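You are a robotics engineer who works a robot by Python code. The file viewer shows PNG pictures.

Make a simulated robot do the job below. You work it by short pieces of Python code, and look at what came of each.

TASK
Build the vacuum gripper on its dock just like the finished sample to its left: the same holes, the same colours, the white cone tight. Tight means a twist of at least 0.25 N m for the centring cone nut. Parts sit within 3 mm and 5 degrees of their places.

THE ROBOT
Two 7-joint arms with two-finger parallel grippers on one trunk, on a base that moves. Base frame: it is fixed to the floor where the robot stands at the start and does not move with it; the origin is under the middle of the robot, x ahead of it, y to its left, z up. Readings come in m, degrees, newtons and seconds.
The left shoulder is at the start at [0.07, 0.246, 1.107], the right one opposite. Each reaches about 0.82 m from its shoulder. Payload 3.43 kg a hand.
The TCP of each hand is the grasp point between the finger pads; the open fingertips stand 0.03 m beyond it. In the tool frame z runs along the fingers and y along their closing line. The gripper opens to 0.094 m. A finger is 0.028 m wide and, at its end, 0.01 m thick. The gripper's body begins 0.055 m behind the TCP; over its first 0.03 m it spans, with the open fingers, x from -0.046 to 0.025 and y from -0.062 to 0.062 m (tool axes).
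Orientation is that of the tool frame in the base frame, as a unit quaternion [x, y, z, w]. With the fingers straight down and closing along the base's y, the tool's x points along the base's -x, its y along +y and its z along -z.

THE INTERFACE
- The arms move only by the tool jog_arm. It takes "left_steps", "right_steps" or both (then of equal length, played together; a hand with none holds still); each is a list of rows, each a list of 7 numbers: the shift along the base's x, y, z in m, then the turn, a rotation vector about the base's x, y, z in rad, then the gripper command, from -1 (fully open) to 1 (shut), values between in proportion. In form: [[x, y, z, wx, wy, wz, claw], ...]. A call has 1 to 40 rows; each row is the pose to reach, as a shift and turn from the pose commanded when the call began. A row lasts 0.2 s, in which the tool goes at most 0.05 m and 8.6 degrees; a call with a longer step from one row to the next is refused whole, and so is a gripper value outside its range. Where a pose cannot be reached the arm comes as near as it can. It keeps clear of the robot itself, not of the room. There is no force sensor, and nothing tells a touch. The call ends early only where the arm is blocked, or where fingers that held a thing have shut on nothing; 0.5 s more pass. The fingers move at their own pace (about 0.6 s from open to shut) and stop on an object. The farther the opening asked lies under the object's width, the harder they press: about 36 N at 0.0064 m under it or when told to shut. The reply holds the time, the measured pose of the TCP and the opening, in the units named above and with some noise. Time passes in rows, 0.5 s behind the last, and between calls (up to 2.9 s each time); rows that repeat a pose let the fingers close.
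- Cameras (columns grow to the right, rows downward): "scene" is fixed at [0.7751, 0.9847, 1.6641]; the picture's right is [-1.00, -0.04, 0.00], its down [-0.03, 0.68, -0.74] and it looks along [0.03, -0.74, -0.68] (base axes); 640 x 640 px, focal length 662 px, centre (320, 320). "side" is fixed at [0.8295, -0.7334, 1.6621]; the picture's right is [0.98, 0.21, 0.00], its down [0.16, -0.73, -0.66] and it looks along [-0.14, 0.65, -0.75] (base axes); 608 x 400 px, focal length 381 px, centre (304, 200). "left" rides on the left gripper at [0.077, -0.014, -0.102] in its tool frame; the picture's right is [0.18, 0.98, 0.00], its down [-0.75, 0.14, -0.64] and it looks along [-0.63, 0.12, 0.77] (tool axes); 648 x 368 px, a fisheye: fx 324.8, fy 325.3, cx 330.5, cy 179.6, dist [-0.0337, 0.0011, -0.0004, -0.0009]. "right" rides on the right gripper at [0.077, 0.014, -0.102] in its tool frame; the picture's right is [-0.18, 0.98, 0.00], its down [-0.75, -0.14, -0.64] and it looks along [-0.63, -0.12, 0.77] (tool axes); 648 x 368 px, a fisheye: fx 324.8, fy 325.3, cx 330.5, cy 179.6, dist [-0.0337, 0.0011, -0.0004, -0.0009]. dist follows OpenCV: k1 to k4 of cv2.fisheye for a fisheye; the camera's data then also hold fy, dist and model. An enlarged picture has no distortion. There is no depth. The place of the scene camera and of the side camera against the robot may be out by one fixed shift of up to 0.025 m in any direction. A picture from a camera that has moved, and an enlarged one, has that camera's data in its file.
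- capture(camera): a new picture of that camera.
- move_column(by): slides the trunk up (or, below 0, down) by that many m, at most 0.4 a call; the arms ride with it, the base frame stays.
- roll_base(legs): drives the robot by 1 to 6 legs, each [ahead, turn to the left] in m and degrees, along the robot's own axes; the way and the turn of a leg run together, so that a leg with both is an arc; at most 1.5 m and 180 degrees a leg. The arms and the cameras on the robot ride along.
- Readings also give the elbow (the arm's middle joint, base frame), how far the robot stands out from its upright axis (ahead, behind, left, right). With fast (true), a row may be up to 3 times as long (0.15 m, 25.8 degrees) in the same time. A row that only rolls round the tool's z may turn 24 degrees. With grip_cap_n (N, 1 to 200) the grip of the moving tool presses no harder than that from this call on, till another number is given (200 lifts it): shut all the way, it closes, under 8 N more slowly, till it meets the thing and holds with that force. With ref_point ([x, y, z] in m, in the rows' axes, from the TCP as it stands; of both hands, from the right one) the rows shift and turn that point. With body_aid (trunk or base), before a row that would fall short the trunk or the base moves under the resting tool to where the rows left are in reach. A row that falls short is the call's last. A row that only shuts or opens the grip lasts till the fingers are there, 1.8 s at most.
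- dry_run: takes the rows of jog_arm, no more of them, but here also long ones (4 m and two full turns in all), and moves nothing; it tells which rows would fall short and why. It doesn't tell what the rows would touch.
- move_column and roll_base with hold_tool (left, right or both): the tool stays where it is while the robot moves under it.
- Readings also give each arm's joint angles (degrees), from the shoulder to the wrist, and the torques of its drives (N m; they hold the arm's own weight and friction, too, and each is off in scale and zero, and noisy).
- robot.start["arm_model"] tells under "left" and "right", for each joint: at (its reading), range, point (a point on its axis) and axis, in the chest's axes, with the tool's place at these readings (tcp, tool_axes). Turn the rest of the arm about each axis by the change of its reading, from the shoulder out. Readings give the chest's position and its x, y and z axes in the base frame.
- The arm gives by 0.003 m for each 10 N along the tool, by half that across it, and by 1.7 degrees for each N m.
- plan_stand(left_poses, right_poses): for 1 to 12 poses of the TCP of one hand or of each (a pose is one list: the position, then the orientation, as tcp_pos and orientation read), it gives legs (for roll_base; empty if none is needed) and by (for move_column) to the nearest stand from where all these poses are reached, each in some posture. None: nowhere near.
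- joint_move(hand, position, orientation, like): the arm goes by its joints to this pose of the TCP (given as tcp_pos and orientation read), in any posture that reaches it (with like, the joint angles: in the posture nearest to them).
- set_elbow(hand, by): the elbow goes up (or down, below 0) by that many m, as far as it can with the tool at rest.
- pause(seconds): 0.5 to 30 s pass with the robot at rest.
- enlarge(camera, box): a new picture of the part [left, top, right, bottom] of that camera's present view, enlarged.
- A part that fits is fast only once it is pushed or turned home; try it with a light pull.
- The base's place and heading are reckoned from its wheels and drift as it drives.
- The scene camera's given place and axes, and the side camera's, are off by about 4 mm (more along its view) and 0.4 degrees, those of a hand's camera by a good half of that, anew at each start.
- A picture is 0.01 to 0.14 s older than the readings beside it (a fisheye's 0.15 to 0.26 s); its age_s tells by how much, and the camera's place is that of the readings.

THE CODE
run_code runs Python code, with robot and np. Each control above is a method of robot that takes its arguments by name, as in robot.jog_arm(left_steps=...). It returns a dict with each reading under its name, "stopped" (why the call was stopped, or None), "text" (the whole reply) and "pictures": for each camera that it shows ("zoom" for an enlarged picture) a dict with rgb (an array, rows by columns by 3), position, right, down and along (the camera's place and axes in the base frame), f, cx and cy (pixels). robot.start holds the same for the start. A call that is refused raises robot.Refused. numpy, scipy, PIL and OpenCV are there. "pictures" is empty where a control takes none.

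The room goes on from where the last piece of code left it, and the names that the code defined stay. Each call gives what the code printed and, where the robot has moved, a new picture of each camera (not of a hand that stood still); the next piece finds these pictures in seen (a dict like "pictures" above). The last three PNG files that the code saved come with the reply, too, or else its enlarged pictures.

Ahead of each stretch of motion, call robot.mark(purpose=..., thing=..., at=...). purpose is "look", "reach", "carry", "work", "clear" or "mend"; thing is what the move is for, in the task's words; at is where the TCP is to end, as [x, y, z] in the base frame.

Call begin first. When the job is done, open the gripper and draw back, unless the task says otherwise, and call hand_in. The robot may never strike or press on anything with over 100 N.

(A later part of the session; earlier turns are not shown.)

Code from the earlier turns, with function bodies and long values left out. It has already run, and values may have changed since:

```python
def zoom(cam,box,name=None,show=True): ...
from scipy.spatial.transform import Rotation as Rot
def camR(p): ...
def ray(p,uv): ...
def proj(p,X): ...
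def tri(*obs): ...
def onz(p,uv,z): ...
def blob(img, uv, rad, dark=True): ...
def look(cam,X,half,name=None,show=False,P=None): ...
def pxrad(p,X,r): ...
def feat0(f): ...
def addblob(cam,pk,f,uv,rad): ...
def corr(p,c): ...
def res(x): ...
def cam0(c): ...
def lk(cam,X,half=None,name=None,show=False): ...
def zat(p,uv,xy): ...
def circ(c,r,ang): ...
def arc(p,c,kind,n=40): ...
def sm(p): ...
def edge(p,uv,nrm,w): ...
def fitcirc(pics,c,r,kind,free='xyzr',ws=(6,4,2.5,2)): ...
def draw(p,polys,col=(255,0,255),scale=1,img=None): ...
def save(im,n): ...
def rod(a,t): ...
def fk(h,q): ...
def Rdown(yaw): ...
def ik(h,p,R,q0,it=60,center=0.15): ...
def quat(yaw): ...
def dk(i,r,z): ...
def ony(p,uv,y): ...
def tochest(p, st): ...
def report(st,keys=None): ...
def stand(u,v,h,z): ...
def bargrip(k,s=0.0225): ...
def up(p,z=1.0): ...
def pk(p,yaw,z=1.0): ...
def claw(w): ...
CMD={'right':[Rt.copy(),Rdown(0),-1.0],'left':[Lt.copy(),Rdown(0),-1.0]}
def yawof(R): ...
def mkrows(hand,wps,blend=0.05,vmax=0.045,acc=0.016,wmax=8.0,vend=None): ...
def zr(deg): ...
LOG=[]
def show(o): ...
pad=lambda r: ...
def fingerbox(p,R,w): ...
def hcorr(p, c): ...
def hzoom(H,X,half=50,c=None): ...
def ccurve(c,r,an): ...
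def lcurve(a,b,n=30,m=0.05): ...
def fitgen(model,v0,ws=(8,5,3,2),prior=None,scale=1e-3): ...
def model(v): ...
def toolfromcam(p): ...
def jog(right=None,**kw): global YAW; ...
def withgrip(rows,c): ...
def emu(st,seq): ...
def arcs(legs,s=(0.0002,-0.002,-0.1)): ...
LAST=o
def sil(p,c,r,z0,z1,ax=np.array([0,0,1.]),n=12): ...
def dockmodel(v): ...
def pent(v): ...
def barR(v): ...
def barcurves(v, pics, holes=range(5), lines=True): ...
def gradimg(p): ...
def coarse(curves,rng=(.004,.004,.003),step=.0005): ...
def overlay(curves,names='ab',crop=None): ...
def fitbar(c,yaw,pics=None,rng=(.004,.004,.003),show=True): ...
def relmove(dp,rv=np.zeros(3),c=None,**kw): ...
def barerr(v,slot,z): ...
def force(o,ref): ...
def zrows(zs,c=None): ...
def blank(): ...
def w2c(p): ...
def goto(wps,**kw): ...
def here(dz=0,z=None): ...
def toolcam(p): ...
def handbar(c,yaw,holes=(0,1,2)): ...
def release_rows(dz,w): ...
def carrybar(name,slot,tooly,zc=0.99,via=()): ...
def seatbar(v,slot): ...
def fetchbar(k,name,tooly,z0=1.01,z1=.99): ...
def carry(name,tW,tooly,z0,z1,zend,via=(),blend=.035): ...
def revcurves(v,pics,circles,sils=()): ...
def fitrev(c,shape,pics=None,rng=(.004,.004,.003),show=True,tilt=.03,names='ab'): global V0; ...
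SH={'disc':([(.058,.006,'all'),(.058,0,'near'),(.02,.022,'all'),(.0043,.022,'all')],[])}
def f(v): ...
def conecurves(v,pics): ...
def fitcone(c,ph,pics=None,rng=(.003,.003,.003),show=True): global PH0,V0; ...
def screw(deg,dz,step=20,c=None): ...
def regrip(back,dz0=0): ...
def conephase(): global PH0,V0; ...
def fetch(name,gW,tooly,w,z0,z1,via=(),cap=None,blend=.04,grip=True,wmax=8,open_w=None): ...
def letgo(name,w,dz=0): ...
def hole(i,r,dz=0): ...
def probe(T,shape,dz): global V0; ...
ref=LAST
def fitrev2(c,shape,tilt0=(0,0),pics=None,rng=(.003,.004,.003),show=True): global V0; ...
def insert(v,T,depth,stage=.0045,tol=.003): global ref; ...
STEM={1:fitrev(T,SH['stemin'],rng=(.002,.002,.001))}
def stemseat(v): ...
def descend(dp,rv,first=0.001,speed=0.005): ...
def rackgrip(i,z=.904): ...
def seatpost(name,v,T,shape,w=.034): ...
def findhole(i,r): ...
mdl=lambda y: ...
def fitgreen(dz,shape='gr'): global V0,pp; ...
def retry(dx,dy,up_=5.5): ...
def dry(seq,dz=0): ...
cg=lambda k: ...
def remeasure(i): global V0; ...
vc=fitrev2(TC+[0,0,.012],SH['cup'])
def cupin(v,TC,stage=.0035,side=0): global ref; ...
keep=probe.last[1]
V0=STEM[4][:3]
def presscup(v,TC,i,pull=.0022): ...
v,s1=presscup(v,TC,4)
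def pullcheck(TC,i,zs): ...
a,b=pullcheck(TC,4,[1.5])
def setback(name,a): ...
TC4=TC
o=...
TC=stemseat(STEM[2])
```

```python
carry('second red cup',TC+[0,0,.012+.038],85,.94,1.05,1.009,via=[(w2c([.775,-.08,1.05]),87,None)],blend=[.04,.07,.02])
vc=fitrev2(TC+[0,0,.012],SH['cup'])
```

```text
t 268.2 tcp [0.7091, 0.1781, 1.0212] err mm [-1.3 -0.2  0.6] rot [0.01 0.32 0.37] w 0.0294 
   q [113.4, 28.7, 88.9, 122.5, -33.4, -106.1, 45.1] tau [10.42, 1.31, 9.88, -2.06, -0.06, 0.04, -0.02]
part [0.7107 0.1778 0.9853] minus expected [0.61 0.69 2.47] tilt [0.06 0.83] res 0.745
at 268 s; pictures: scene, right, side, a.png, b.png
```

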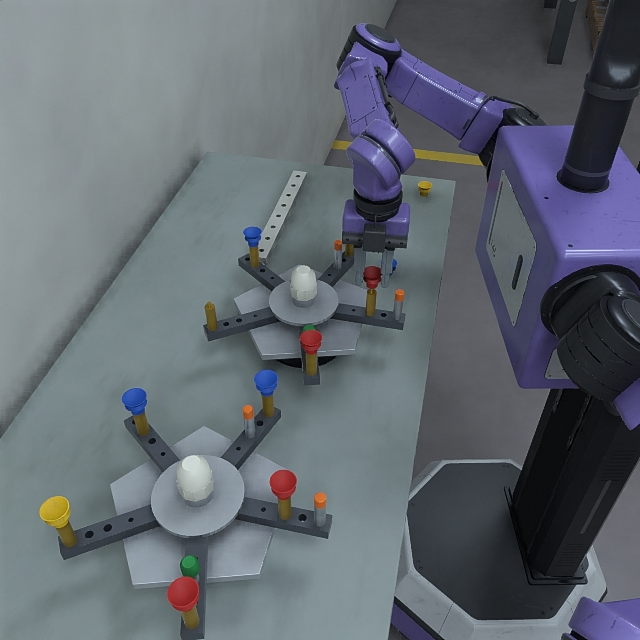

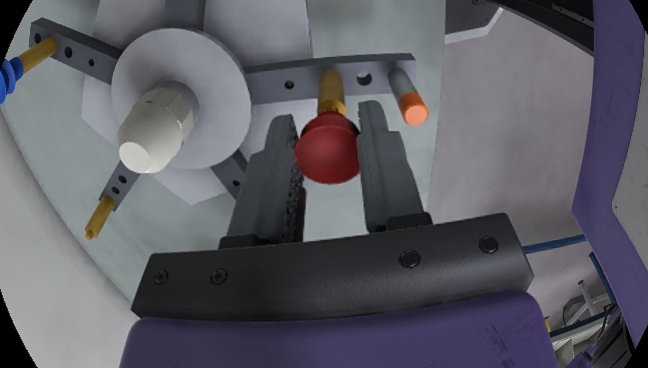

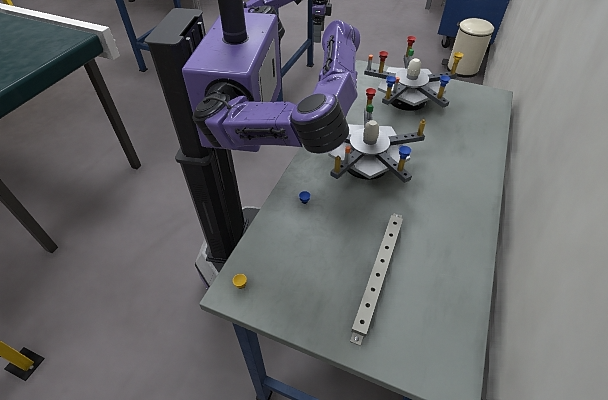

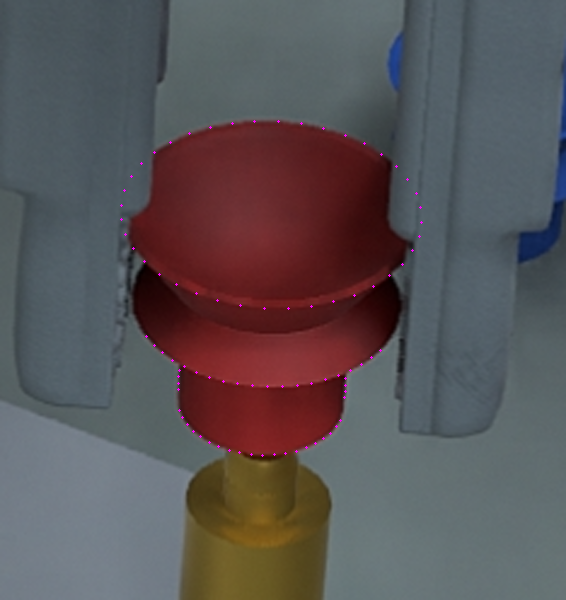

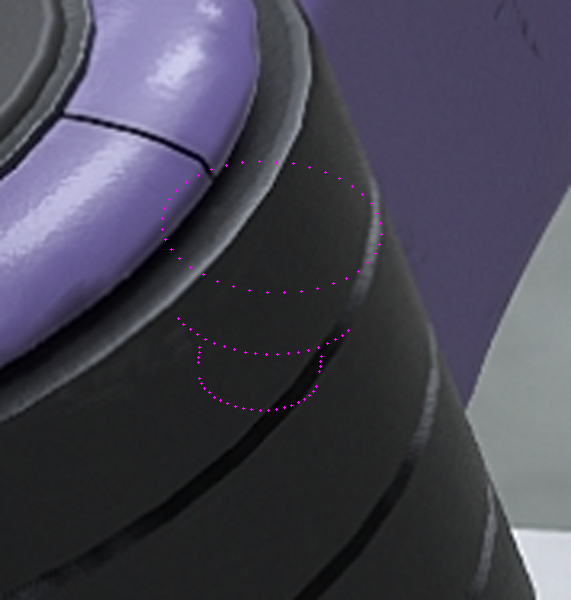

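```python
def cuphand(TC,i,dz,ps=None,show=True):
    global V0
    ps=ps or lk('scene',TC+[0,0,.01]); hz_=toolcam(zoom('right',[262,55,398,191])); sm(hz_); gradimg(hz_)
    V0=TC+[0,0,dz]
    stemsh=([(.008,0,'near')]+([(.008,.045,(-60,60))] if dz>.008 else []),[(.008,.001,.03)])
    d=coarse(revcurves(STEM[i],[hz_],*stemsh),(.003,.003,0),.0002)
    def cam(t): q=dict(hz_); q['position']=hz_['position']-t; return q
    csh=([(.016,.026,'all'),(.0144,.014,(-50,50)),(.009,0,(-35,35))],[])
    v=np.r_[V0,0,0]; v[:3]+=coarse(revcurves(v,[ps],*SH['cup'])+revcurves(v,[cam(d)],*csh),(.003,.003,.003),.0003)
    mdl=lambda y:(lambda c:revcurves(y[:5],[ps],*SH['cup'])+revcurves(y[:5],[c],*csh)+revcurves(STEM[i],[c],*stemsh))(cam(y[5:]))
    v,e=fitgen(mdl,np.r_[v,d],ws=(5,3,2,2),prior=np.array([.01,.01,.01,.05,.05,.001,.001,.0005]))
    print('cup-TC',((v[:3]-TC)*1000).round(2),'tilt',np.degrees(v[3:5]).round(2),'cam',(v[5:]*1000).round(2),[x[1] for x in e])
    if show: overlay(mdl(v))
    return v[:5]
vc=cuphand(TC,2,.013)
```

```text
cup-TC [ 0.48  0.13 13.99] tilt [-0.06  0.48] cam [-0.34  2.45 -1.24] [0.45, 0.4, 0.37, 0.46, 0.43, 0.35, 0.52, 0.33, 0.64, 0.61, 0.2, 0.55]
at 268 s; pictures: a.png, b.png
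```

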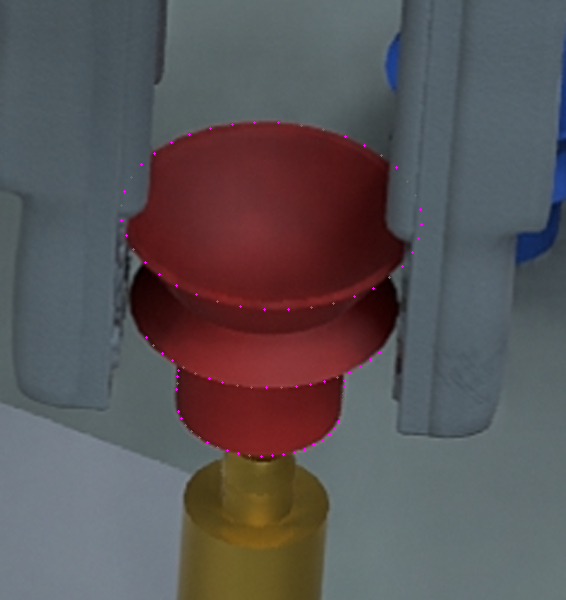

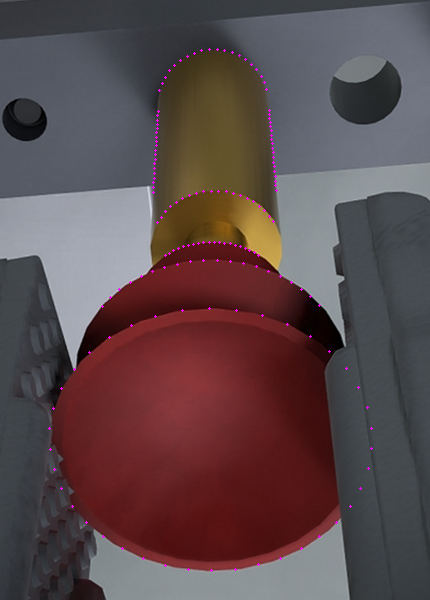

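```python
def scenez(TC,i,dz=0.001):
    global V0
    p=[lk('scene',TC)]; out=[]; cv=[]
    for c,sh in((TC,SH['cup']),(STEM[i][:3],SH['stemlow'])):
        V0=c+[0,0,dz if c is TC else min(dz,.001)]; v=np.r_[V0,0,0]; v[:3]+=coarse(revcurves(v,p,*sh),(.002,0,.0035),.00025)
        v,e=fitgen(lambda y:revcurves(y,p,*sh),v,ws=(3,2,2),prior=np.array([.01,1e-6,.01,.005,.03])); out.append(v[:3]-c); cv+=revcurves(v,p,*sh)
    print('   cup',(out[0]*1000).round(2),'stem',(out[1]*1000).round(2),'F',force(LAST,ref).round(1)); overlay(cv)
    return out[0][2]*1000,out[1][2]*1000
ref=LAST
o=jog(descend(TC+[0,0,.0035]-vc[:3],np.zeros(3),first=.0015,speed=.0035)); a,b=scenez(TC,2,.005)
assert a<6
robot.mark(purpose='work',thing='second red cup',at=here(-.003).tolist())
o=jog(zrows([-3,-6,-8.5])); a0,b0=scenez(TC,2,0); assert abs(a0-b0)<.6
o=jog(zrows([4,8.3])); a,b=scenez(TC,2,.0015)
```

```text
t 269.7 tcp [0.7095, 0.1775, 1.0115] err mm [-0.4 -0.7  1.4] rot [ 0.09  0.24 -0.12] w 0.0294 
   q [112.5, 28.7, 88.0, 123.3, -35.4, -104.8, 45.4] tau [11.17, 0.39, 9.92, -2.32, -0.05, 0.11, 0.03]
   cup [ 0.17 -0.    3.42] stem [-0.05 -0.    0.06] F [-0.1 -0.8 -0.3]
t 270.6 tcp [0.7092, 0.1779, 1.0079] err mm [-0.7 -0.3  6.3] rot [ 0.15 -0.17 -0.2 ] w 0.0294 
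   q [112.4, 28.5, 87.5, 123.4, -36.5, -104.1, 45.4] tau [7.26, -1.16, 3.77, -0.66, -0.01, 0.49, 0.01]
   cup [ 0.26 -0.   -0.27] stem [-0.23 -0.   -0.17] F [-0.4 -3.4 19.2]
t 271.5 tcp [0.7096, 0.1792, 1.0104] err mm [-0.3  1.   0.5] rot [ 0.09  0.24 -0.2 ] w 0.0294 
   q [112.8, 28.5, 87.5, 123.2, -35.7, -104.2, 45.1] tau [11.28, 0.31, 10.79, -2.11, 0.1, 0.03, 0.04]
   cup [0.4  0.   0.68] stem [-0.34 -0.    0.83] F [ 0.9  0.3 -2.8]
at 272 s; pictures: scene, right, side, a.png
```

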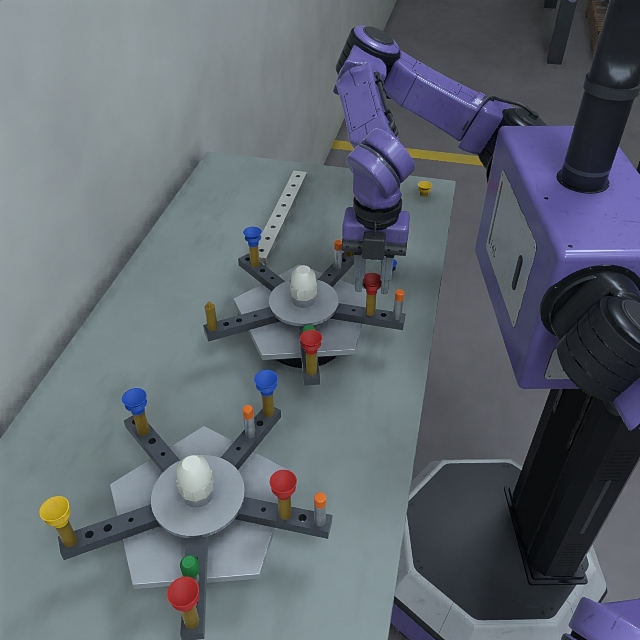

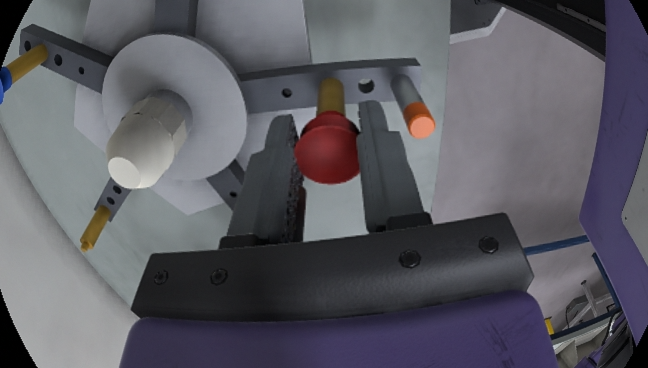

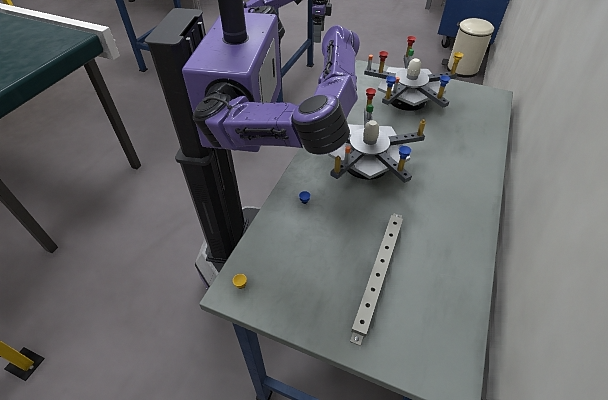

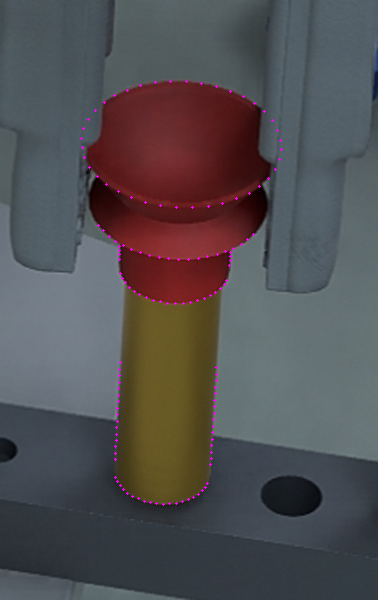

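```python
robot.mark(purpose='clear',thing='second red cup',at=here(.08).tolist())
jog(release_rows(-.0027,.041),quiet=True); TC2=TC
for dz in (.05,.08,.11):
    print(dz,dry([([.77,-.04,1.045],82),([.71,-.26,.97],75)]+pk(cg('y'),70,.925)+[([.72,-.25,.97],75),([.88,.0,1.06],85)]+pk(STEM[0][:3]+[0,0,.083],85,1.055),dz))
```

```text
0.05 right hand would fall short: row 3, 5 (row 3: joint 2 at its end (1 is at the shoulder); short by 0.005 m and 0.0 degrees; another posture of the arm reaches the last pose; with body_aid the robot looks for a place from which the rows are in reach)
0.08 every row is in reach
0.11 every row is in reach
at 272 s; pictures: scene, right, side
```

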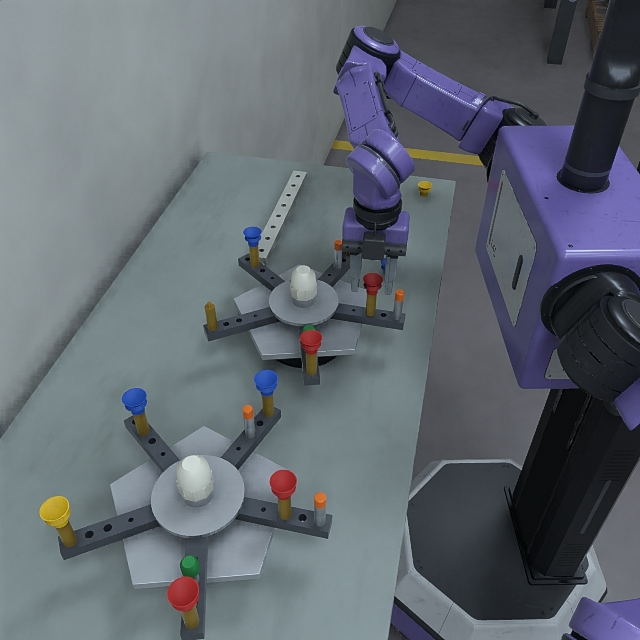

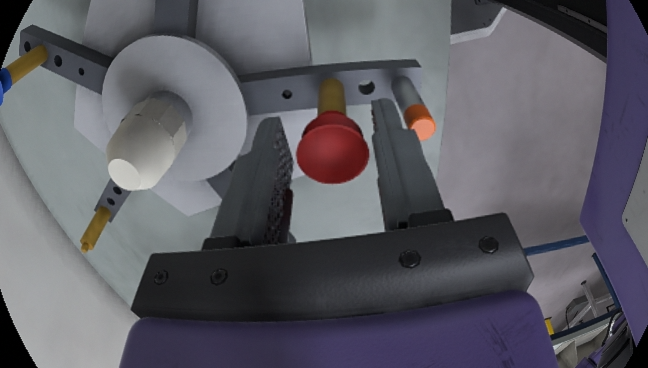

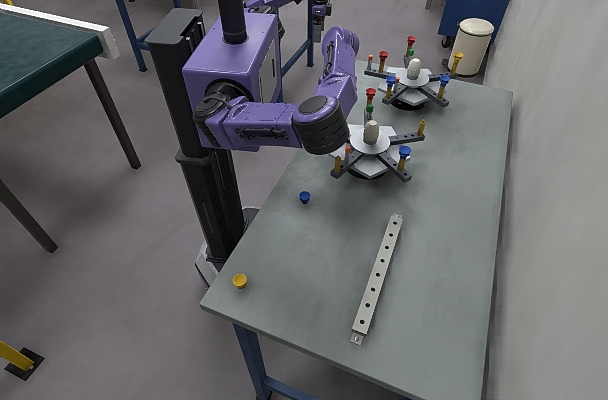

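```python
z0=np.mean([l[0]['chest position'][2] for l in LOG[-12:]])
o=robot.move_column(by=.09); LAST=o; print(o['stopped'],o['chest position'],z0,o['trunk travel left (down, up)'])
CMD['right'][0]=CMD['right'][0]+[0,0,.09]; show(o)
assert abs(o['right_tcp_pos'][2]-CMD['right'][0][2])<.003
o=fetch('yellow cup',cg('y')+[.0005,0,0],75,.05,CMD['right'][0][2]-1e-4,.935,via=[(w2c([.775,-.04,1.05]),82,None),(w2c([.71,-.26,.97]),78,None)],blend=[.001,.08,.06,.022],wmax=8.4)
assert .027<o['right_width']<.033
fitrev2(TC2,SH['cup'])
STEM[0]=fitrev2(STEM[0][:3],SH['stemin'],rng=(.002,.002,.0005),show=False)
STEM[3]=fitrev2(STEM[3][:3],SH['stemin'],rng=(.002,.002,.0005),show=False)
TC=stemseat(STEM[0])
```

```text
None [0.3847, 0.181, 1.1979] 1.107525 [-0.777, 0.063]
t 273.8 tcp [0.7095, 0.1772, 1.0981] err mm [-0.4 -1.   0.9] rot [ 0.09  0.24 -0.12] w 0.0413 
   q [111.7, 28.6, 88.0, 123.3, -36.2, -104.9, 45.7] tau [11.36, 0.3, 10.67, -2.08, 0.08, -0.14, 0.03]
t 278.4 tcp [0.5733, -0.3259, 0.8782] err mm [-2.  -0.2  0.9] rot [-0.16  0.02  0.2 ] w 0.0293 
   q [86.5, 142.3, 65.6, 131.5, -83.0, -81.2, -56.5] tau [-3.93, 1.03, 9.53, 1.51, 0.06, -0.14, 0.03]
part [0.7098 0.1769 0.9709] minus expected [-0.27 -0.19  0.06] tilt [ 0.09 -0.27] res 0.135
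part [0.9632 0.2236 0.9257] minus expected [-0.01  0.05 -0.01] tilt [-0.04  0.07] res 0.30000000000000004
part [0.746  0.0183 0.9257] minus expected [-0.47  0.22  0.02] tilt [ 0.13 -0.28] res 0.24
at 278 s; pictures: scene, right, left, side, a.png, b.png
```

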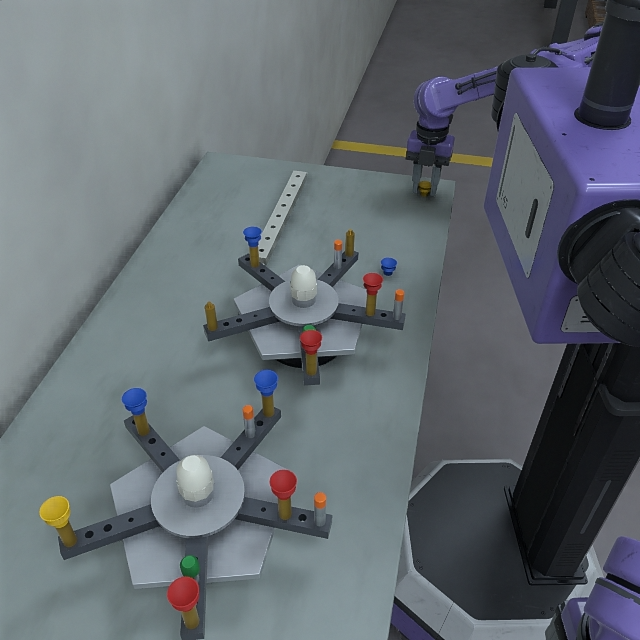

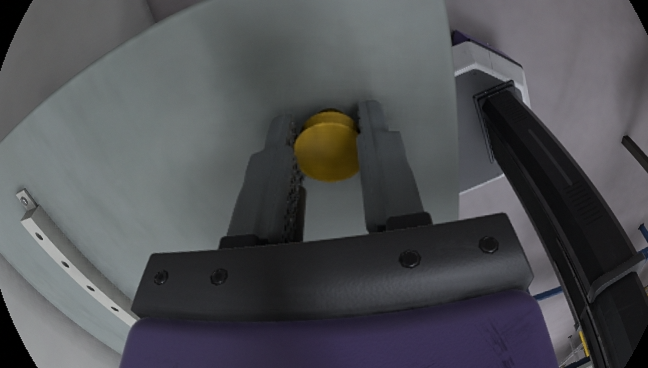

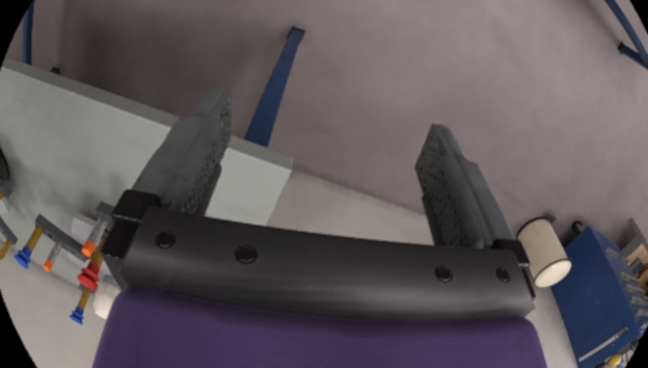

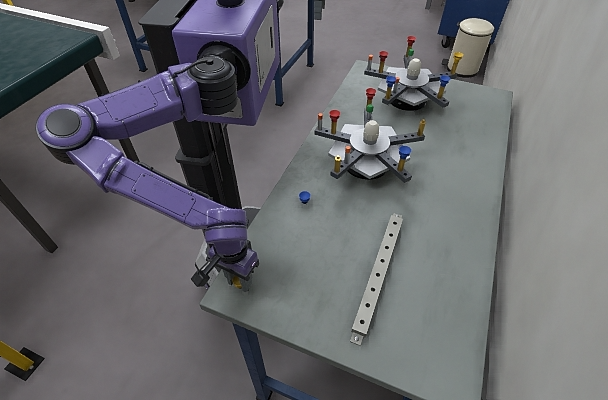

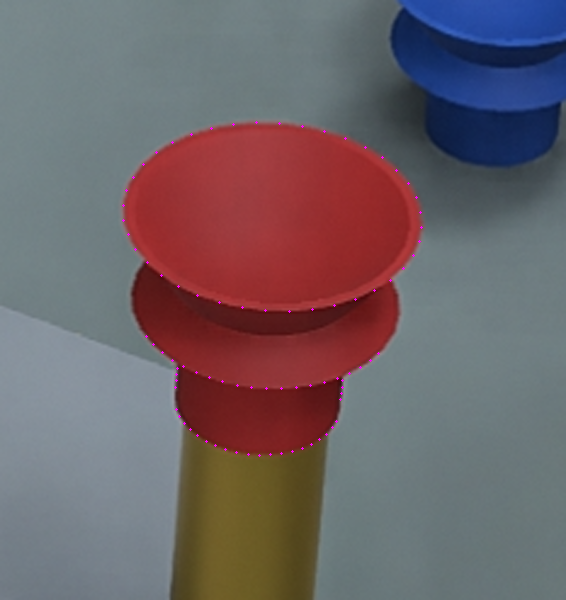

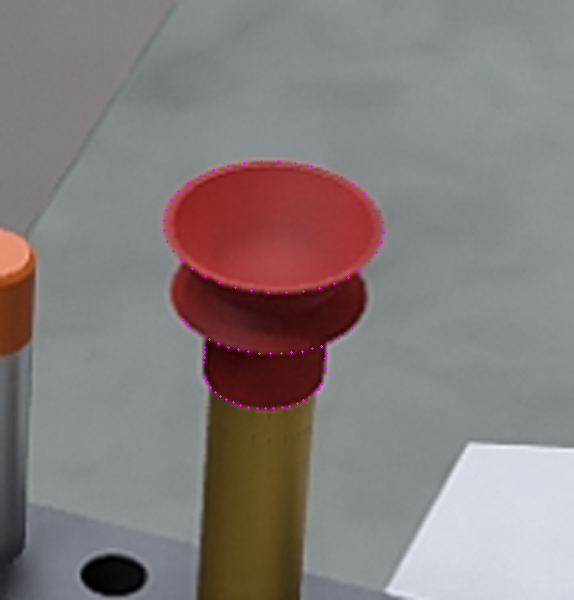

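```python
carry('yellow cup',TC+[0,0,.012+.038],85,.925,1.06,1.009,via=[(w2c([.72,-.24,.99]),78,None),(w2c([.86,-.05,1.062]),83,None)],blend=[.022,.06,.06,.022])
vc=fitrev2(TC+[0,0,.012],SH['cup'])
```

```text
t 283.1 tcp [0.9627, 0.225, 1.0189] err mm [-1.   0.8 -1.6] rot [ 0.25  0.23 -0.28] w 0.0293 
   q [84.9, 5.3, 100.6, 60.2, -59.4, -118.4, 12.8] tau [16.82, 0.08, 9.74, 1.12, -0.02, 0.0, -0.02]
part [0.9635 0.2238 0.9817] minus expected [ 0.22  0.21 -0.95] tilt [0.37 0.98] res 0.12000000000000001
at 283 s; pictures: scene, right, side, a.png, b.png
```

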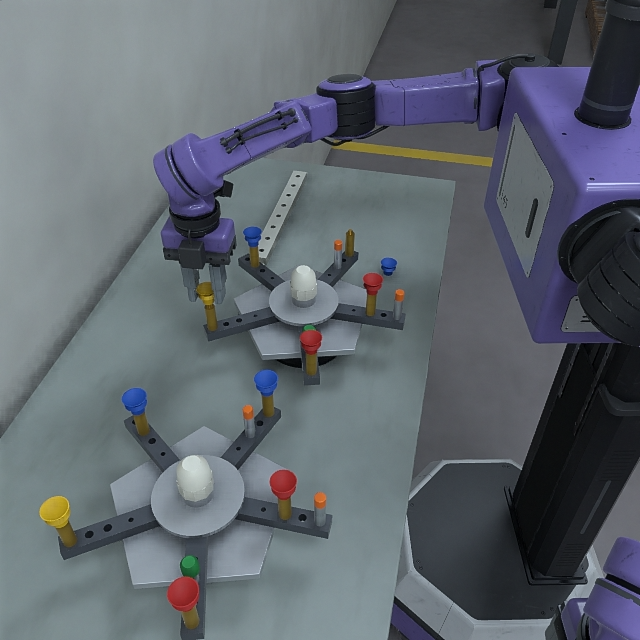

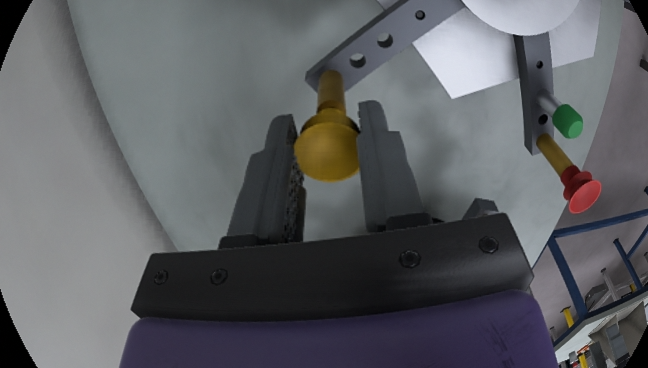

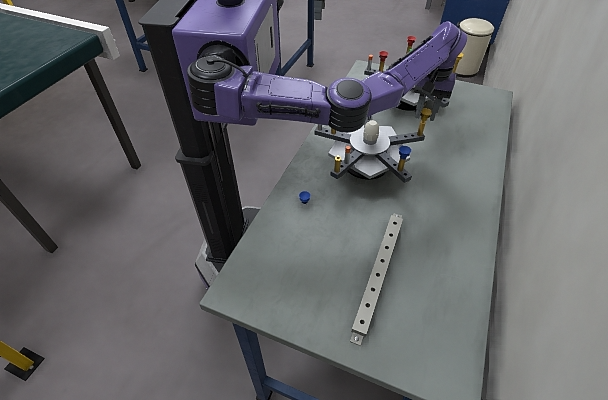

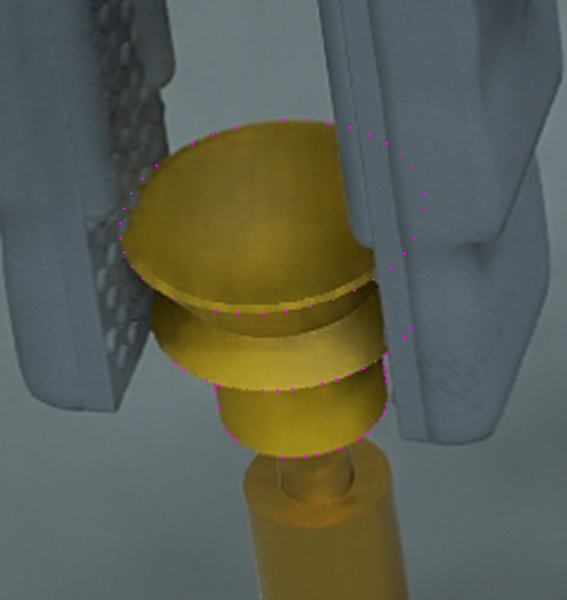

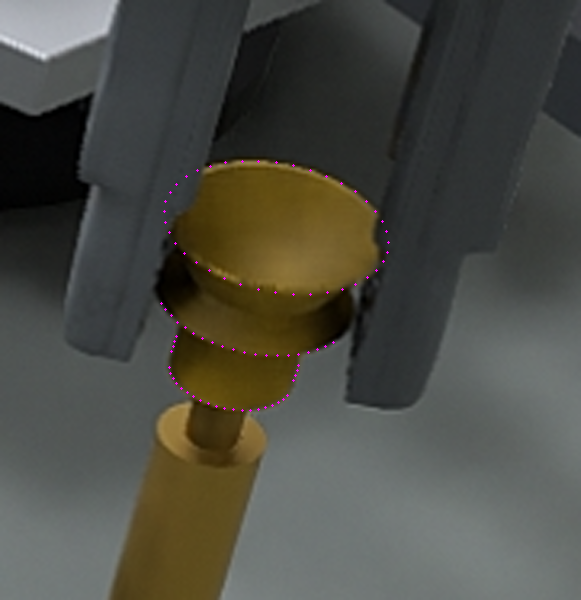

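```python
ok,v=cupin(vc,TC); assert ok
robot.mark(purpose='work',thing='yellow cup',at=here(-.003).tolist())
r=zrows([-3,-6,-9]); r[:,:2]=(TC-v[:3])[:2]*0.6
o=jog(r); v=probe(TC,SH['cup'],0); assert abs(v[2]-TC[2])<.0006
a,b=pullcheck(TC,0,[4,8.3])
```

```text
stage 1: F [-0.3 -0.4 -0.5] ez -1.2
   cmd z 1.0129 part-T [-0.09 -1.64  3.84] cmd-part 38.41 tilt [0.32 0.07] F [-0.3 -0.4 -0.5]
t 285.2 tcp [0.9606, 0.2234, 1.0079] err mm [-2.3 -1.6  4. ] rot [ 0.28 -0.17 -0.28] w 0.0293 
   q [83.9, 6.2, 99.7, 61.8, -61.9, -115.6, 11.9] tau [12.37, -0.08, 5.69, 0.29, -0.05, -0.13, -0.01]
   cmd z 1.0039 part-T [-0.22 -0.31  0.02] cmd-part 33.23 tilt [ 0.36 -0.22] F [ 0.1  0.6 10.9]
t 286.2 tcp [0.9633, 0.2247, 1.0128] err mm [ 0.4 -0.3  0.6] rot [ 0.37  0.07 -0.11] w 0.0293 
   q [84.6, 6.3, 99.4, 61.7, -60.7, -116.0, 12.2] tau [18.42, -0.48, 10.3, 0.82, -0.25, -0.28, 0.04]
   cmd z 1.0122 part-T [ 0.45 -0.86  3.44] cmd-part 38.11 tilt [0.45 0.21] F [-0.2  1.3 -2.7]
part [0.9636 0.2231 0.929 ] minus expected [ 0.37 -0.54  2.31] tilt [ 0.14 -0.05] res 0.37
cup rose 3.44, stem rose 3.31
at 286 s; pictures: scene, right, side, a.png, b.png
```

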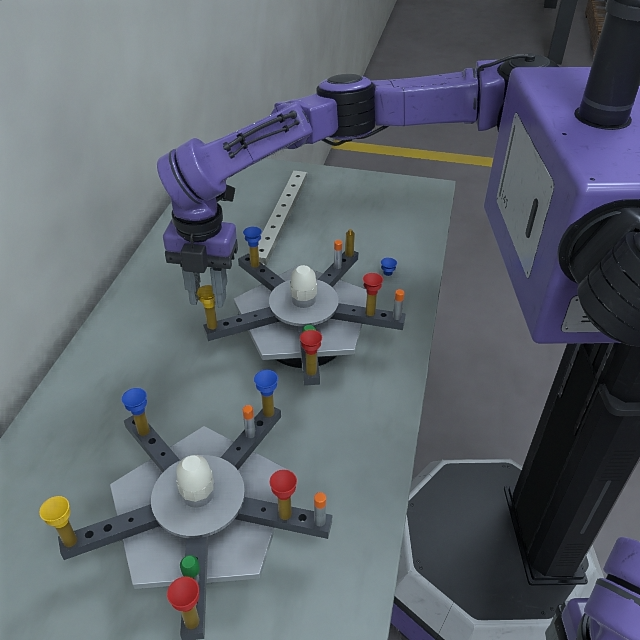

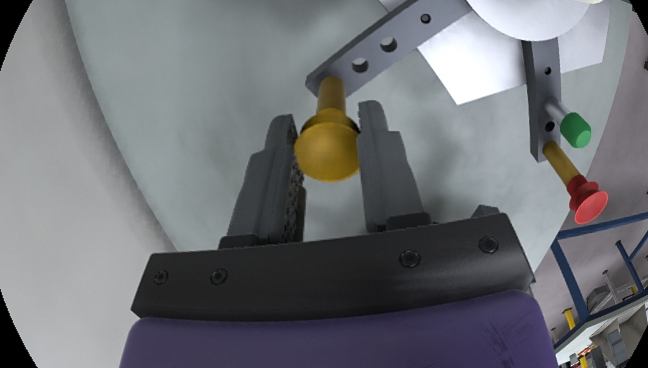

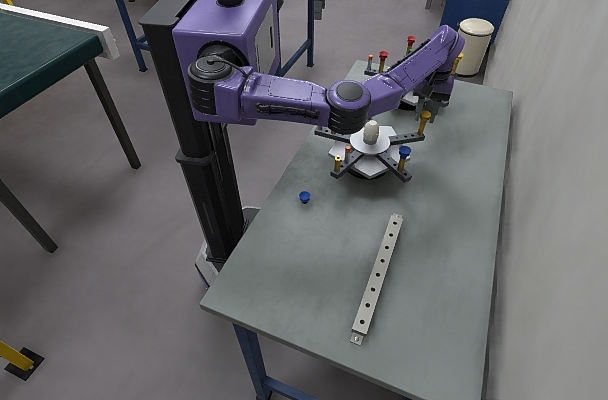

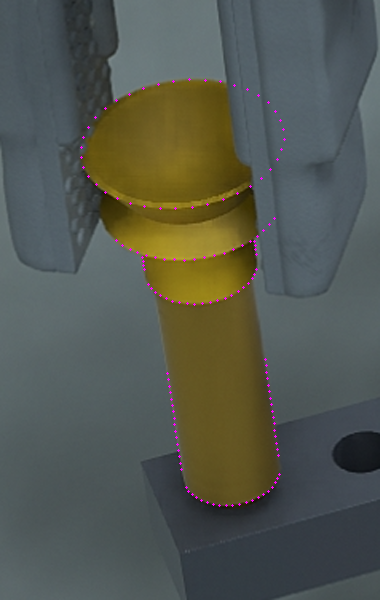

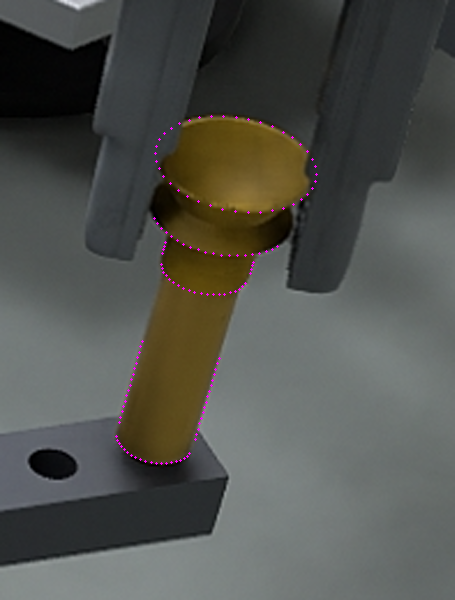

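```python
setback('yellow cup',a); TC0=TC
g=w2c(cg('b2')); hp=up(g,1.05)+0.12*np.array([np.cos(np.radians(3.5)),np.sin(np.radians(3.5)),0])
rows=goto([(here(z=1.055),None,None),(hp,45,claw(.054))],blend=.012,wmax=8.4)
t=robot.dry_run(right_steps=rows.tolist())['text']; assert 'every' in t,t
robot.mark(purpose='reach',thing='second blue cup',at=g.tolist())
o=jog(rows); b4=o
o=robot.roll_base(legs=[[-0.12,0]]); LAST=o; print(o['text'])
p=np.array(o['right_tcp_pos']);R=Rot.from_quat(o['right_orientation']).as_matrix()
a_=lk('scene',p);b_=lk('side',p)
save(draw(a_,fingerbox(p,R,o['right_width'])),'a'); save(draw(b_,fingerbox(p,R,o['right_width'])),'b')
```

```text
t 289.6 tcp [0.7861, -0.0282, 1.0492] err mm [-1.   0.1 -0.8] rot [ 0.26 -0.02  0.03] w 0.0545 
   q [93.1, 70.2, 94.6, 129.8, -45.3, -116.4, 57.5] tau [9.71, -0.73, 9.96, -0.65, 0.08, -0.08, 0.04]
time_s: 291.5
left_tcp_pos: [0.431, 0.7853, 1.0395]
left_orientation: [-0.031, 1.0, 0.0, 0.0]
left_width: 0.094
left_joint angles: [114.3, 133.7, 86.0, 116.9, -44.0, -141.5, 37.3]
left_joint torques: [-1.7, -5.13, 7.29, 1.21, 0.02, 0.0, 0.02]
left_elbow: [0.1432, 0.6427, 1.1229]
right_tcp_pos: [0.6682, -0.0364, 1.0504]
right_orientation: [-0.382, 0.924, 0.004, 0.0]
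right_width: 0.0545
right_joint angles: [93.2, 70.1, 94.6, 129.7, -45.1, -116.7, 57.7]
right_joint torques: [9.25, -0.49, 10.33, -0.63, 0.08, -0.04, 0.0]
right_elbow: [0.4934, -0.3221, 1.2066]
trunk travel left (down, up): [-0.777, 0.063]
robot x, y, heading: [0.267, 0.1754, 3.5]
stands out: [0.445, 0.272, 0.663, 0.574]
chest position: [0.2671, 0.1742, 1.1975]
chest axes: [[0.9981, 0.0611, -0.0008], [-0.0611, 0.9981, -0.0001], [0.0008, 0.0002, 1.0]]
at 292 s; pictures: scene, right, left, side, a.png, b.png
```

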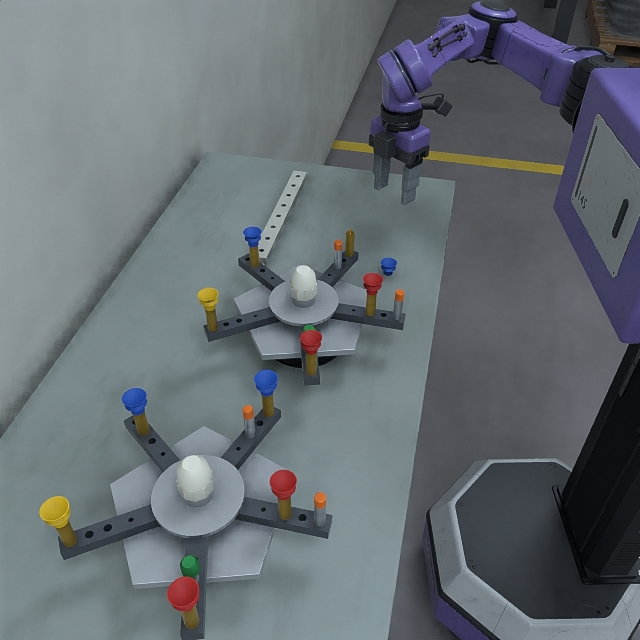

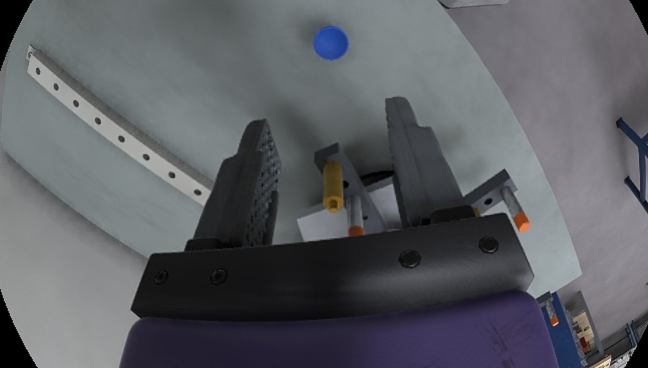

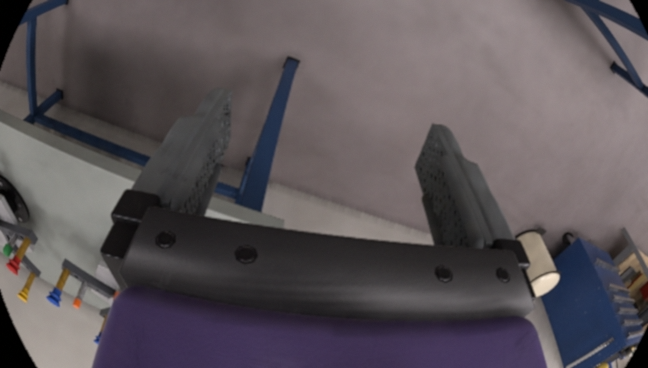

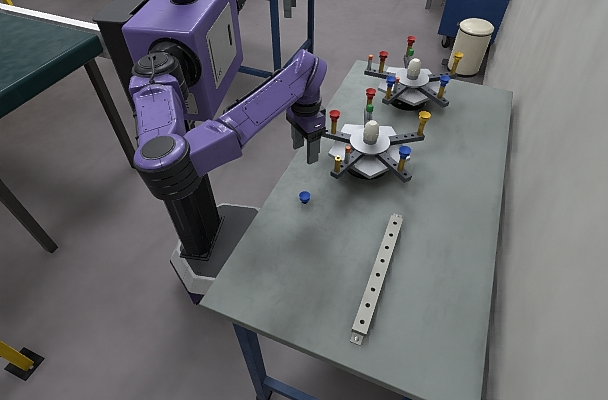

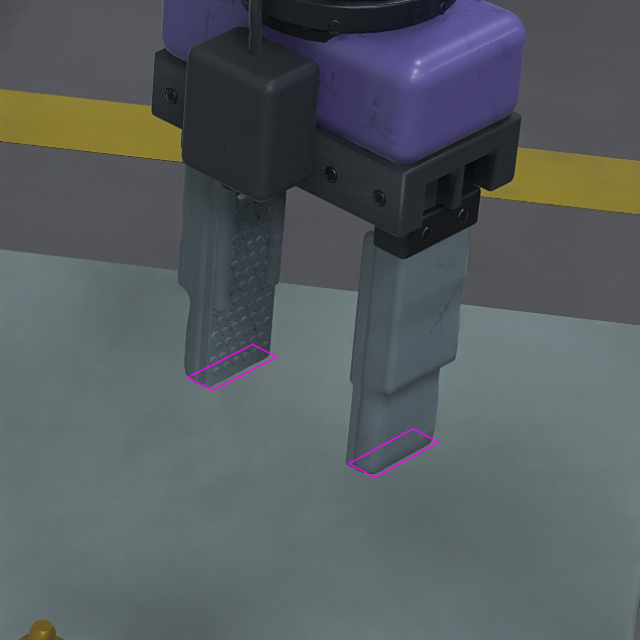

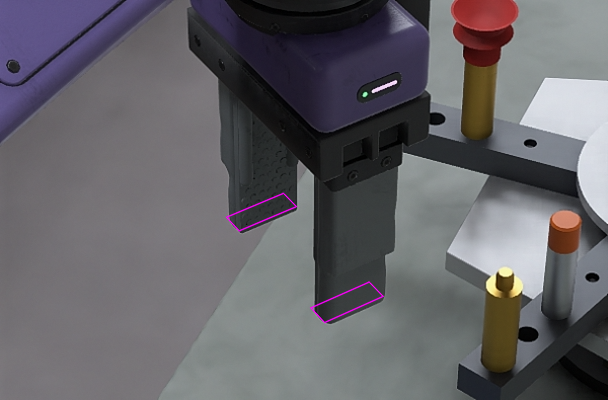

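```python
CMD['right'][0]=CMD['right'][0]+[-.1174,-.0072,0]
rows=withgrip(goto([(g,44.85,claw(.048))],vend=.004),1)
t=robot.dry_run(right_steps=rows.tolist())['text']; assert 'every' in t,t
o=jog(rows); assert .027<o['right_width']<.033
fitrev2(TC0,SH['cup'],show=False)
TC=stemseat(STEM[3])
carry('second blue cup',TC+[0,0,.012+.038],82,1.04,1.045,1.009,blend=[.035,.02])
vc=fitrev2(TC+[0,0,.012],SH['cup'])
```

```text
t 294.2 tcp [0.6665, -0.0367, 0.876] err mm [-0.9 -1.1 -1.3] rot [ 0.11  0.04 -0.08] w 0.0298 
   q [73.3, 67.3, 83.9, 125.1, -80.9, -91.1, 46.0] tau [9.45, 1.22, 10.02, 1.41, -0.01, -0.01, -0.01]
part [0.9627 0.2249 0.9708] minus expected [-0.52  1.29  0.09] tilt [-0.03  0.14] res 0.13
t 297.1 tcp [0.7435, 0.0181, 1.0203] err mm [-2.1 -1.2 -0.2] rot [ 0.02  0.32 -0.29] w 0.0298 
   q [85.0, 51.8, 97.9, 111.3, -52.2, -116.7, 20.2] tau [12.27, 0.02, 11.55, 0.39, -0.06, 0.09, 0.05]
part [0.7455 0.0171 0.9838] minus expected [-0.25 -1.09  1.16] tilt [-0.39 -1.  ] res 0.235
at 297 s; pictures: scene, right, side, a.png, b.png
```

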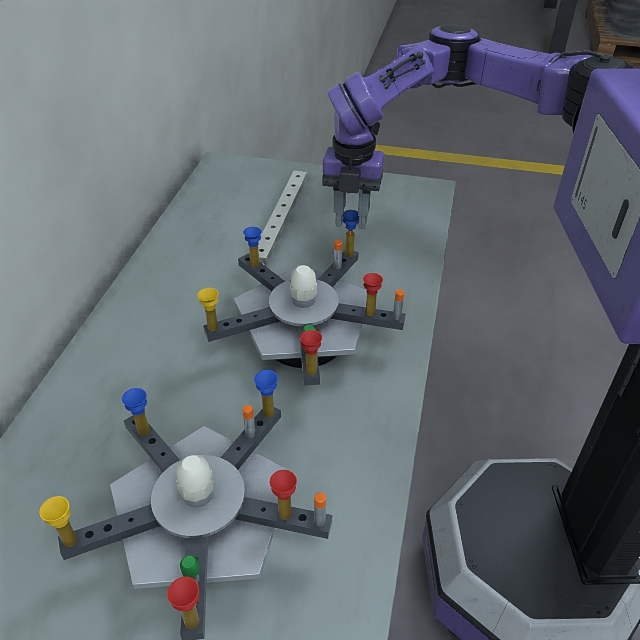

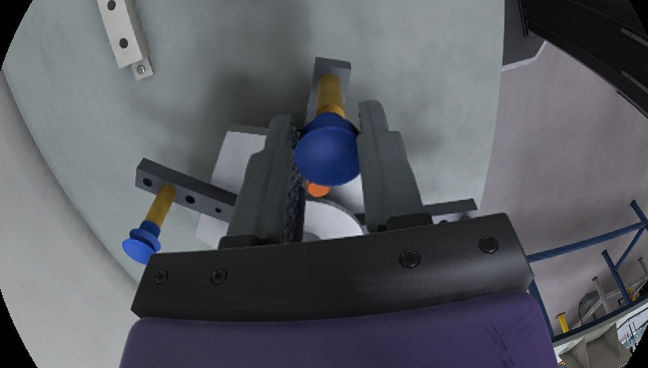

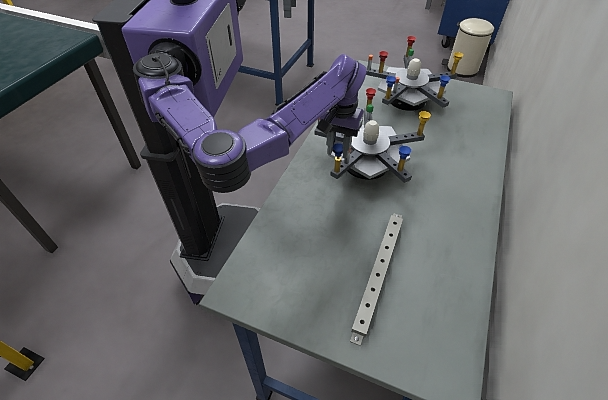

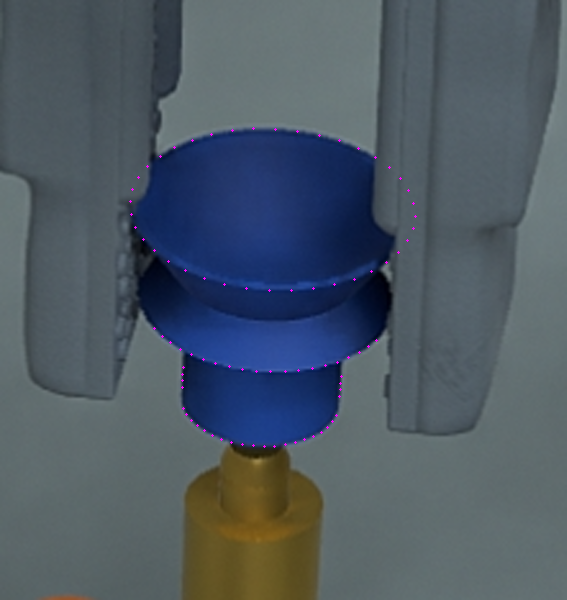

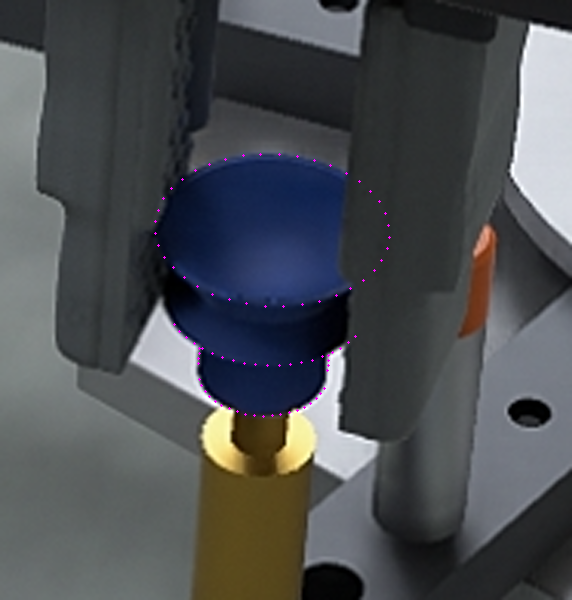

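```python
ok,v=cupin(vc,TC); assert ok
robot.mark(purpose='work',thing='second blue cup',at=here(-.003).tolist())
r=zrows([-3,-6,-9]); r[:,:2]=(TC-v[:3])[:2]*0.6
o=jog(r); v=probe(TC,SH['cup'],0); assert abs(v[2]-TC[2])<.0006
a,b=pullcheck(TC,3,[4,8.3])
```

```text
stage 1: F [ 0.3  0.3 -0.4] ez -1.4
   cmd z 1.0108 part-T [0.1  0.59 3.43] cmd-part 36.71 tilt [-0.48 -0.04] F [ 0.3  0.3 -0.4]
t 299.4 tcp [0.7446, 0.0182, 1.007] err mm [-1.9 -1.8  5.2] rot [-0.01  0.06 -0.29] w 0.0298 
   q [83.8, 51.1, 97.0, 110.1, -53.7, -115.2, 18.9] tau [8.37, 0.18, 5.56, 0.49, 0.17, 0.28, 0.04]
   cmd z 1.0018 part-T [-0.07  0.6  -0.09] cmd-part 31.22 tilt [-0.52 -0.29] F [ 1.2 -0.7 14.6]
t 300.5 tcp [0.7441, 0.0193, 1.0082] err mm [-2.4 -0.7 -1.9] rot [-0.15  0.39 -0.29] w 0.0298 
   q [84.5, 51.1, 96.7, 110.1, -52.8, -115.5, 19.2] tau [13.57, -0.13, 12.13, 0.01, 0.08, -0.09, 0.02]
   cmd z 1.0101 part-T [-0.05  0.82  1.9 ] cmd-part 37.53 tilt [-0.58 -0.01] F [ 0.8  1.1 -2.7]
part [0.7457 0.0186 0.9275] minus expected [-0.28  0.3   0.79] tilt [-0.38  0.37] res 0.335
cup rose 1.90, stem rose 1.79
at 300 s; pictures: scene, right, side, a.png, b.png
```

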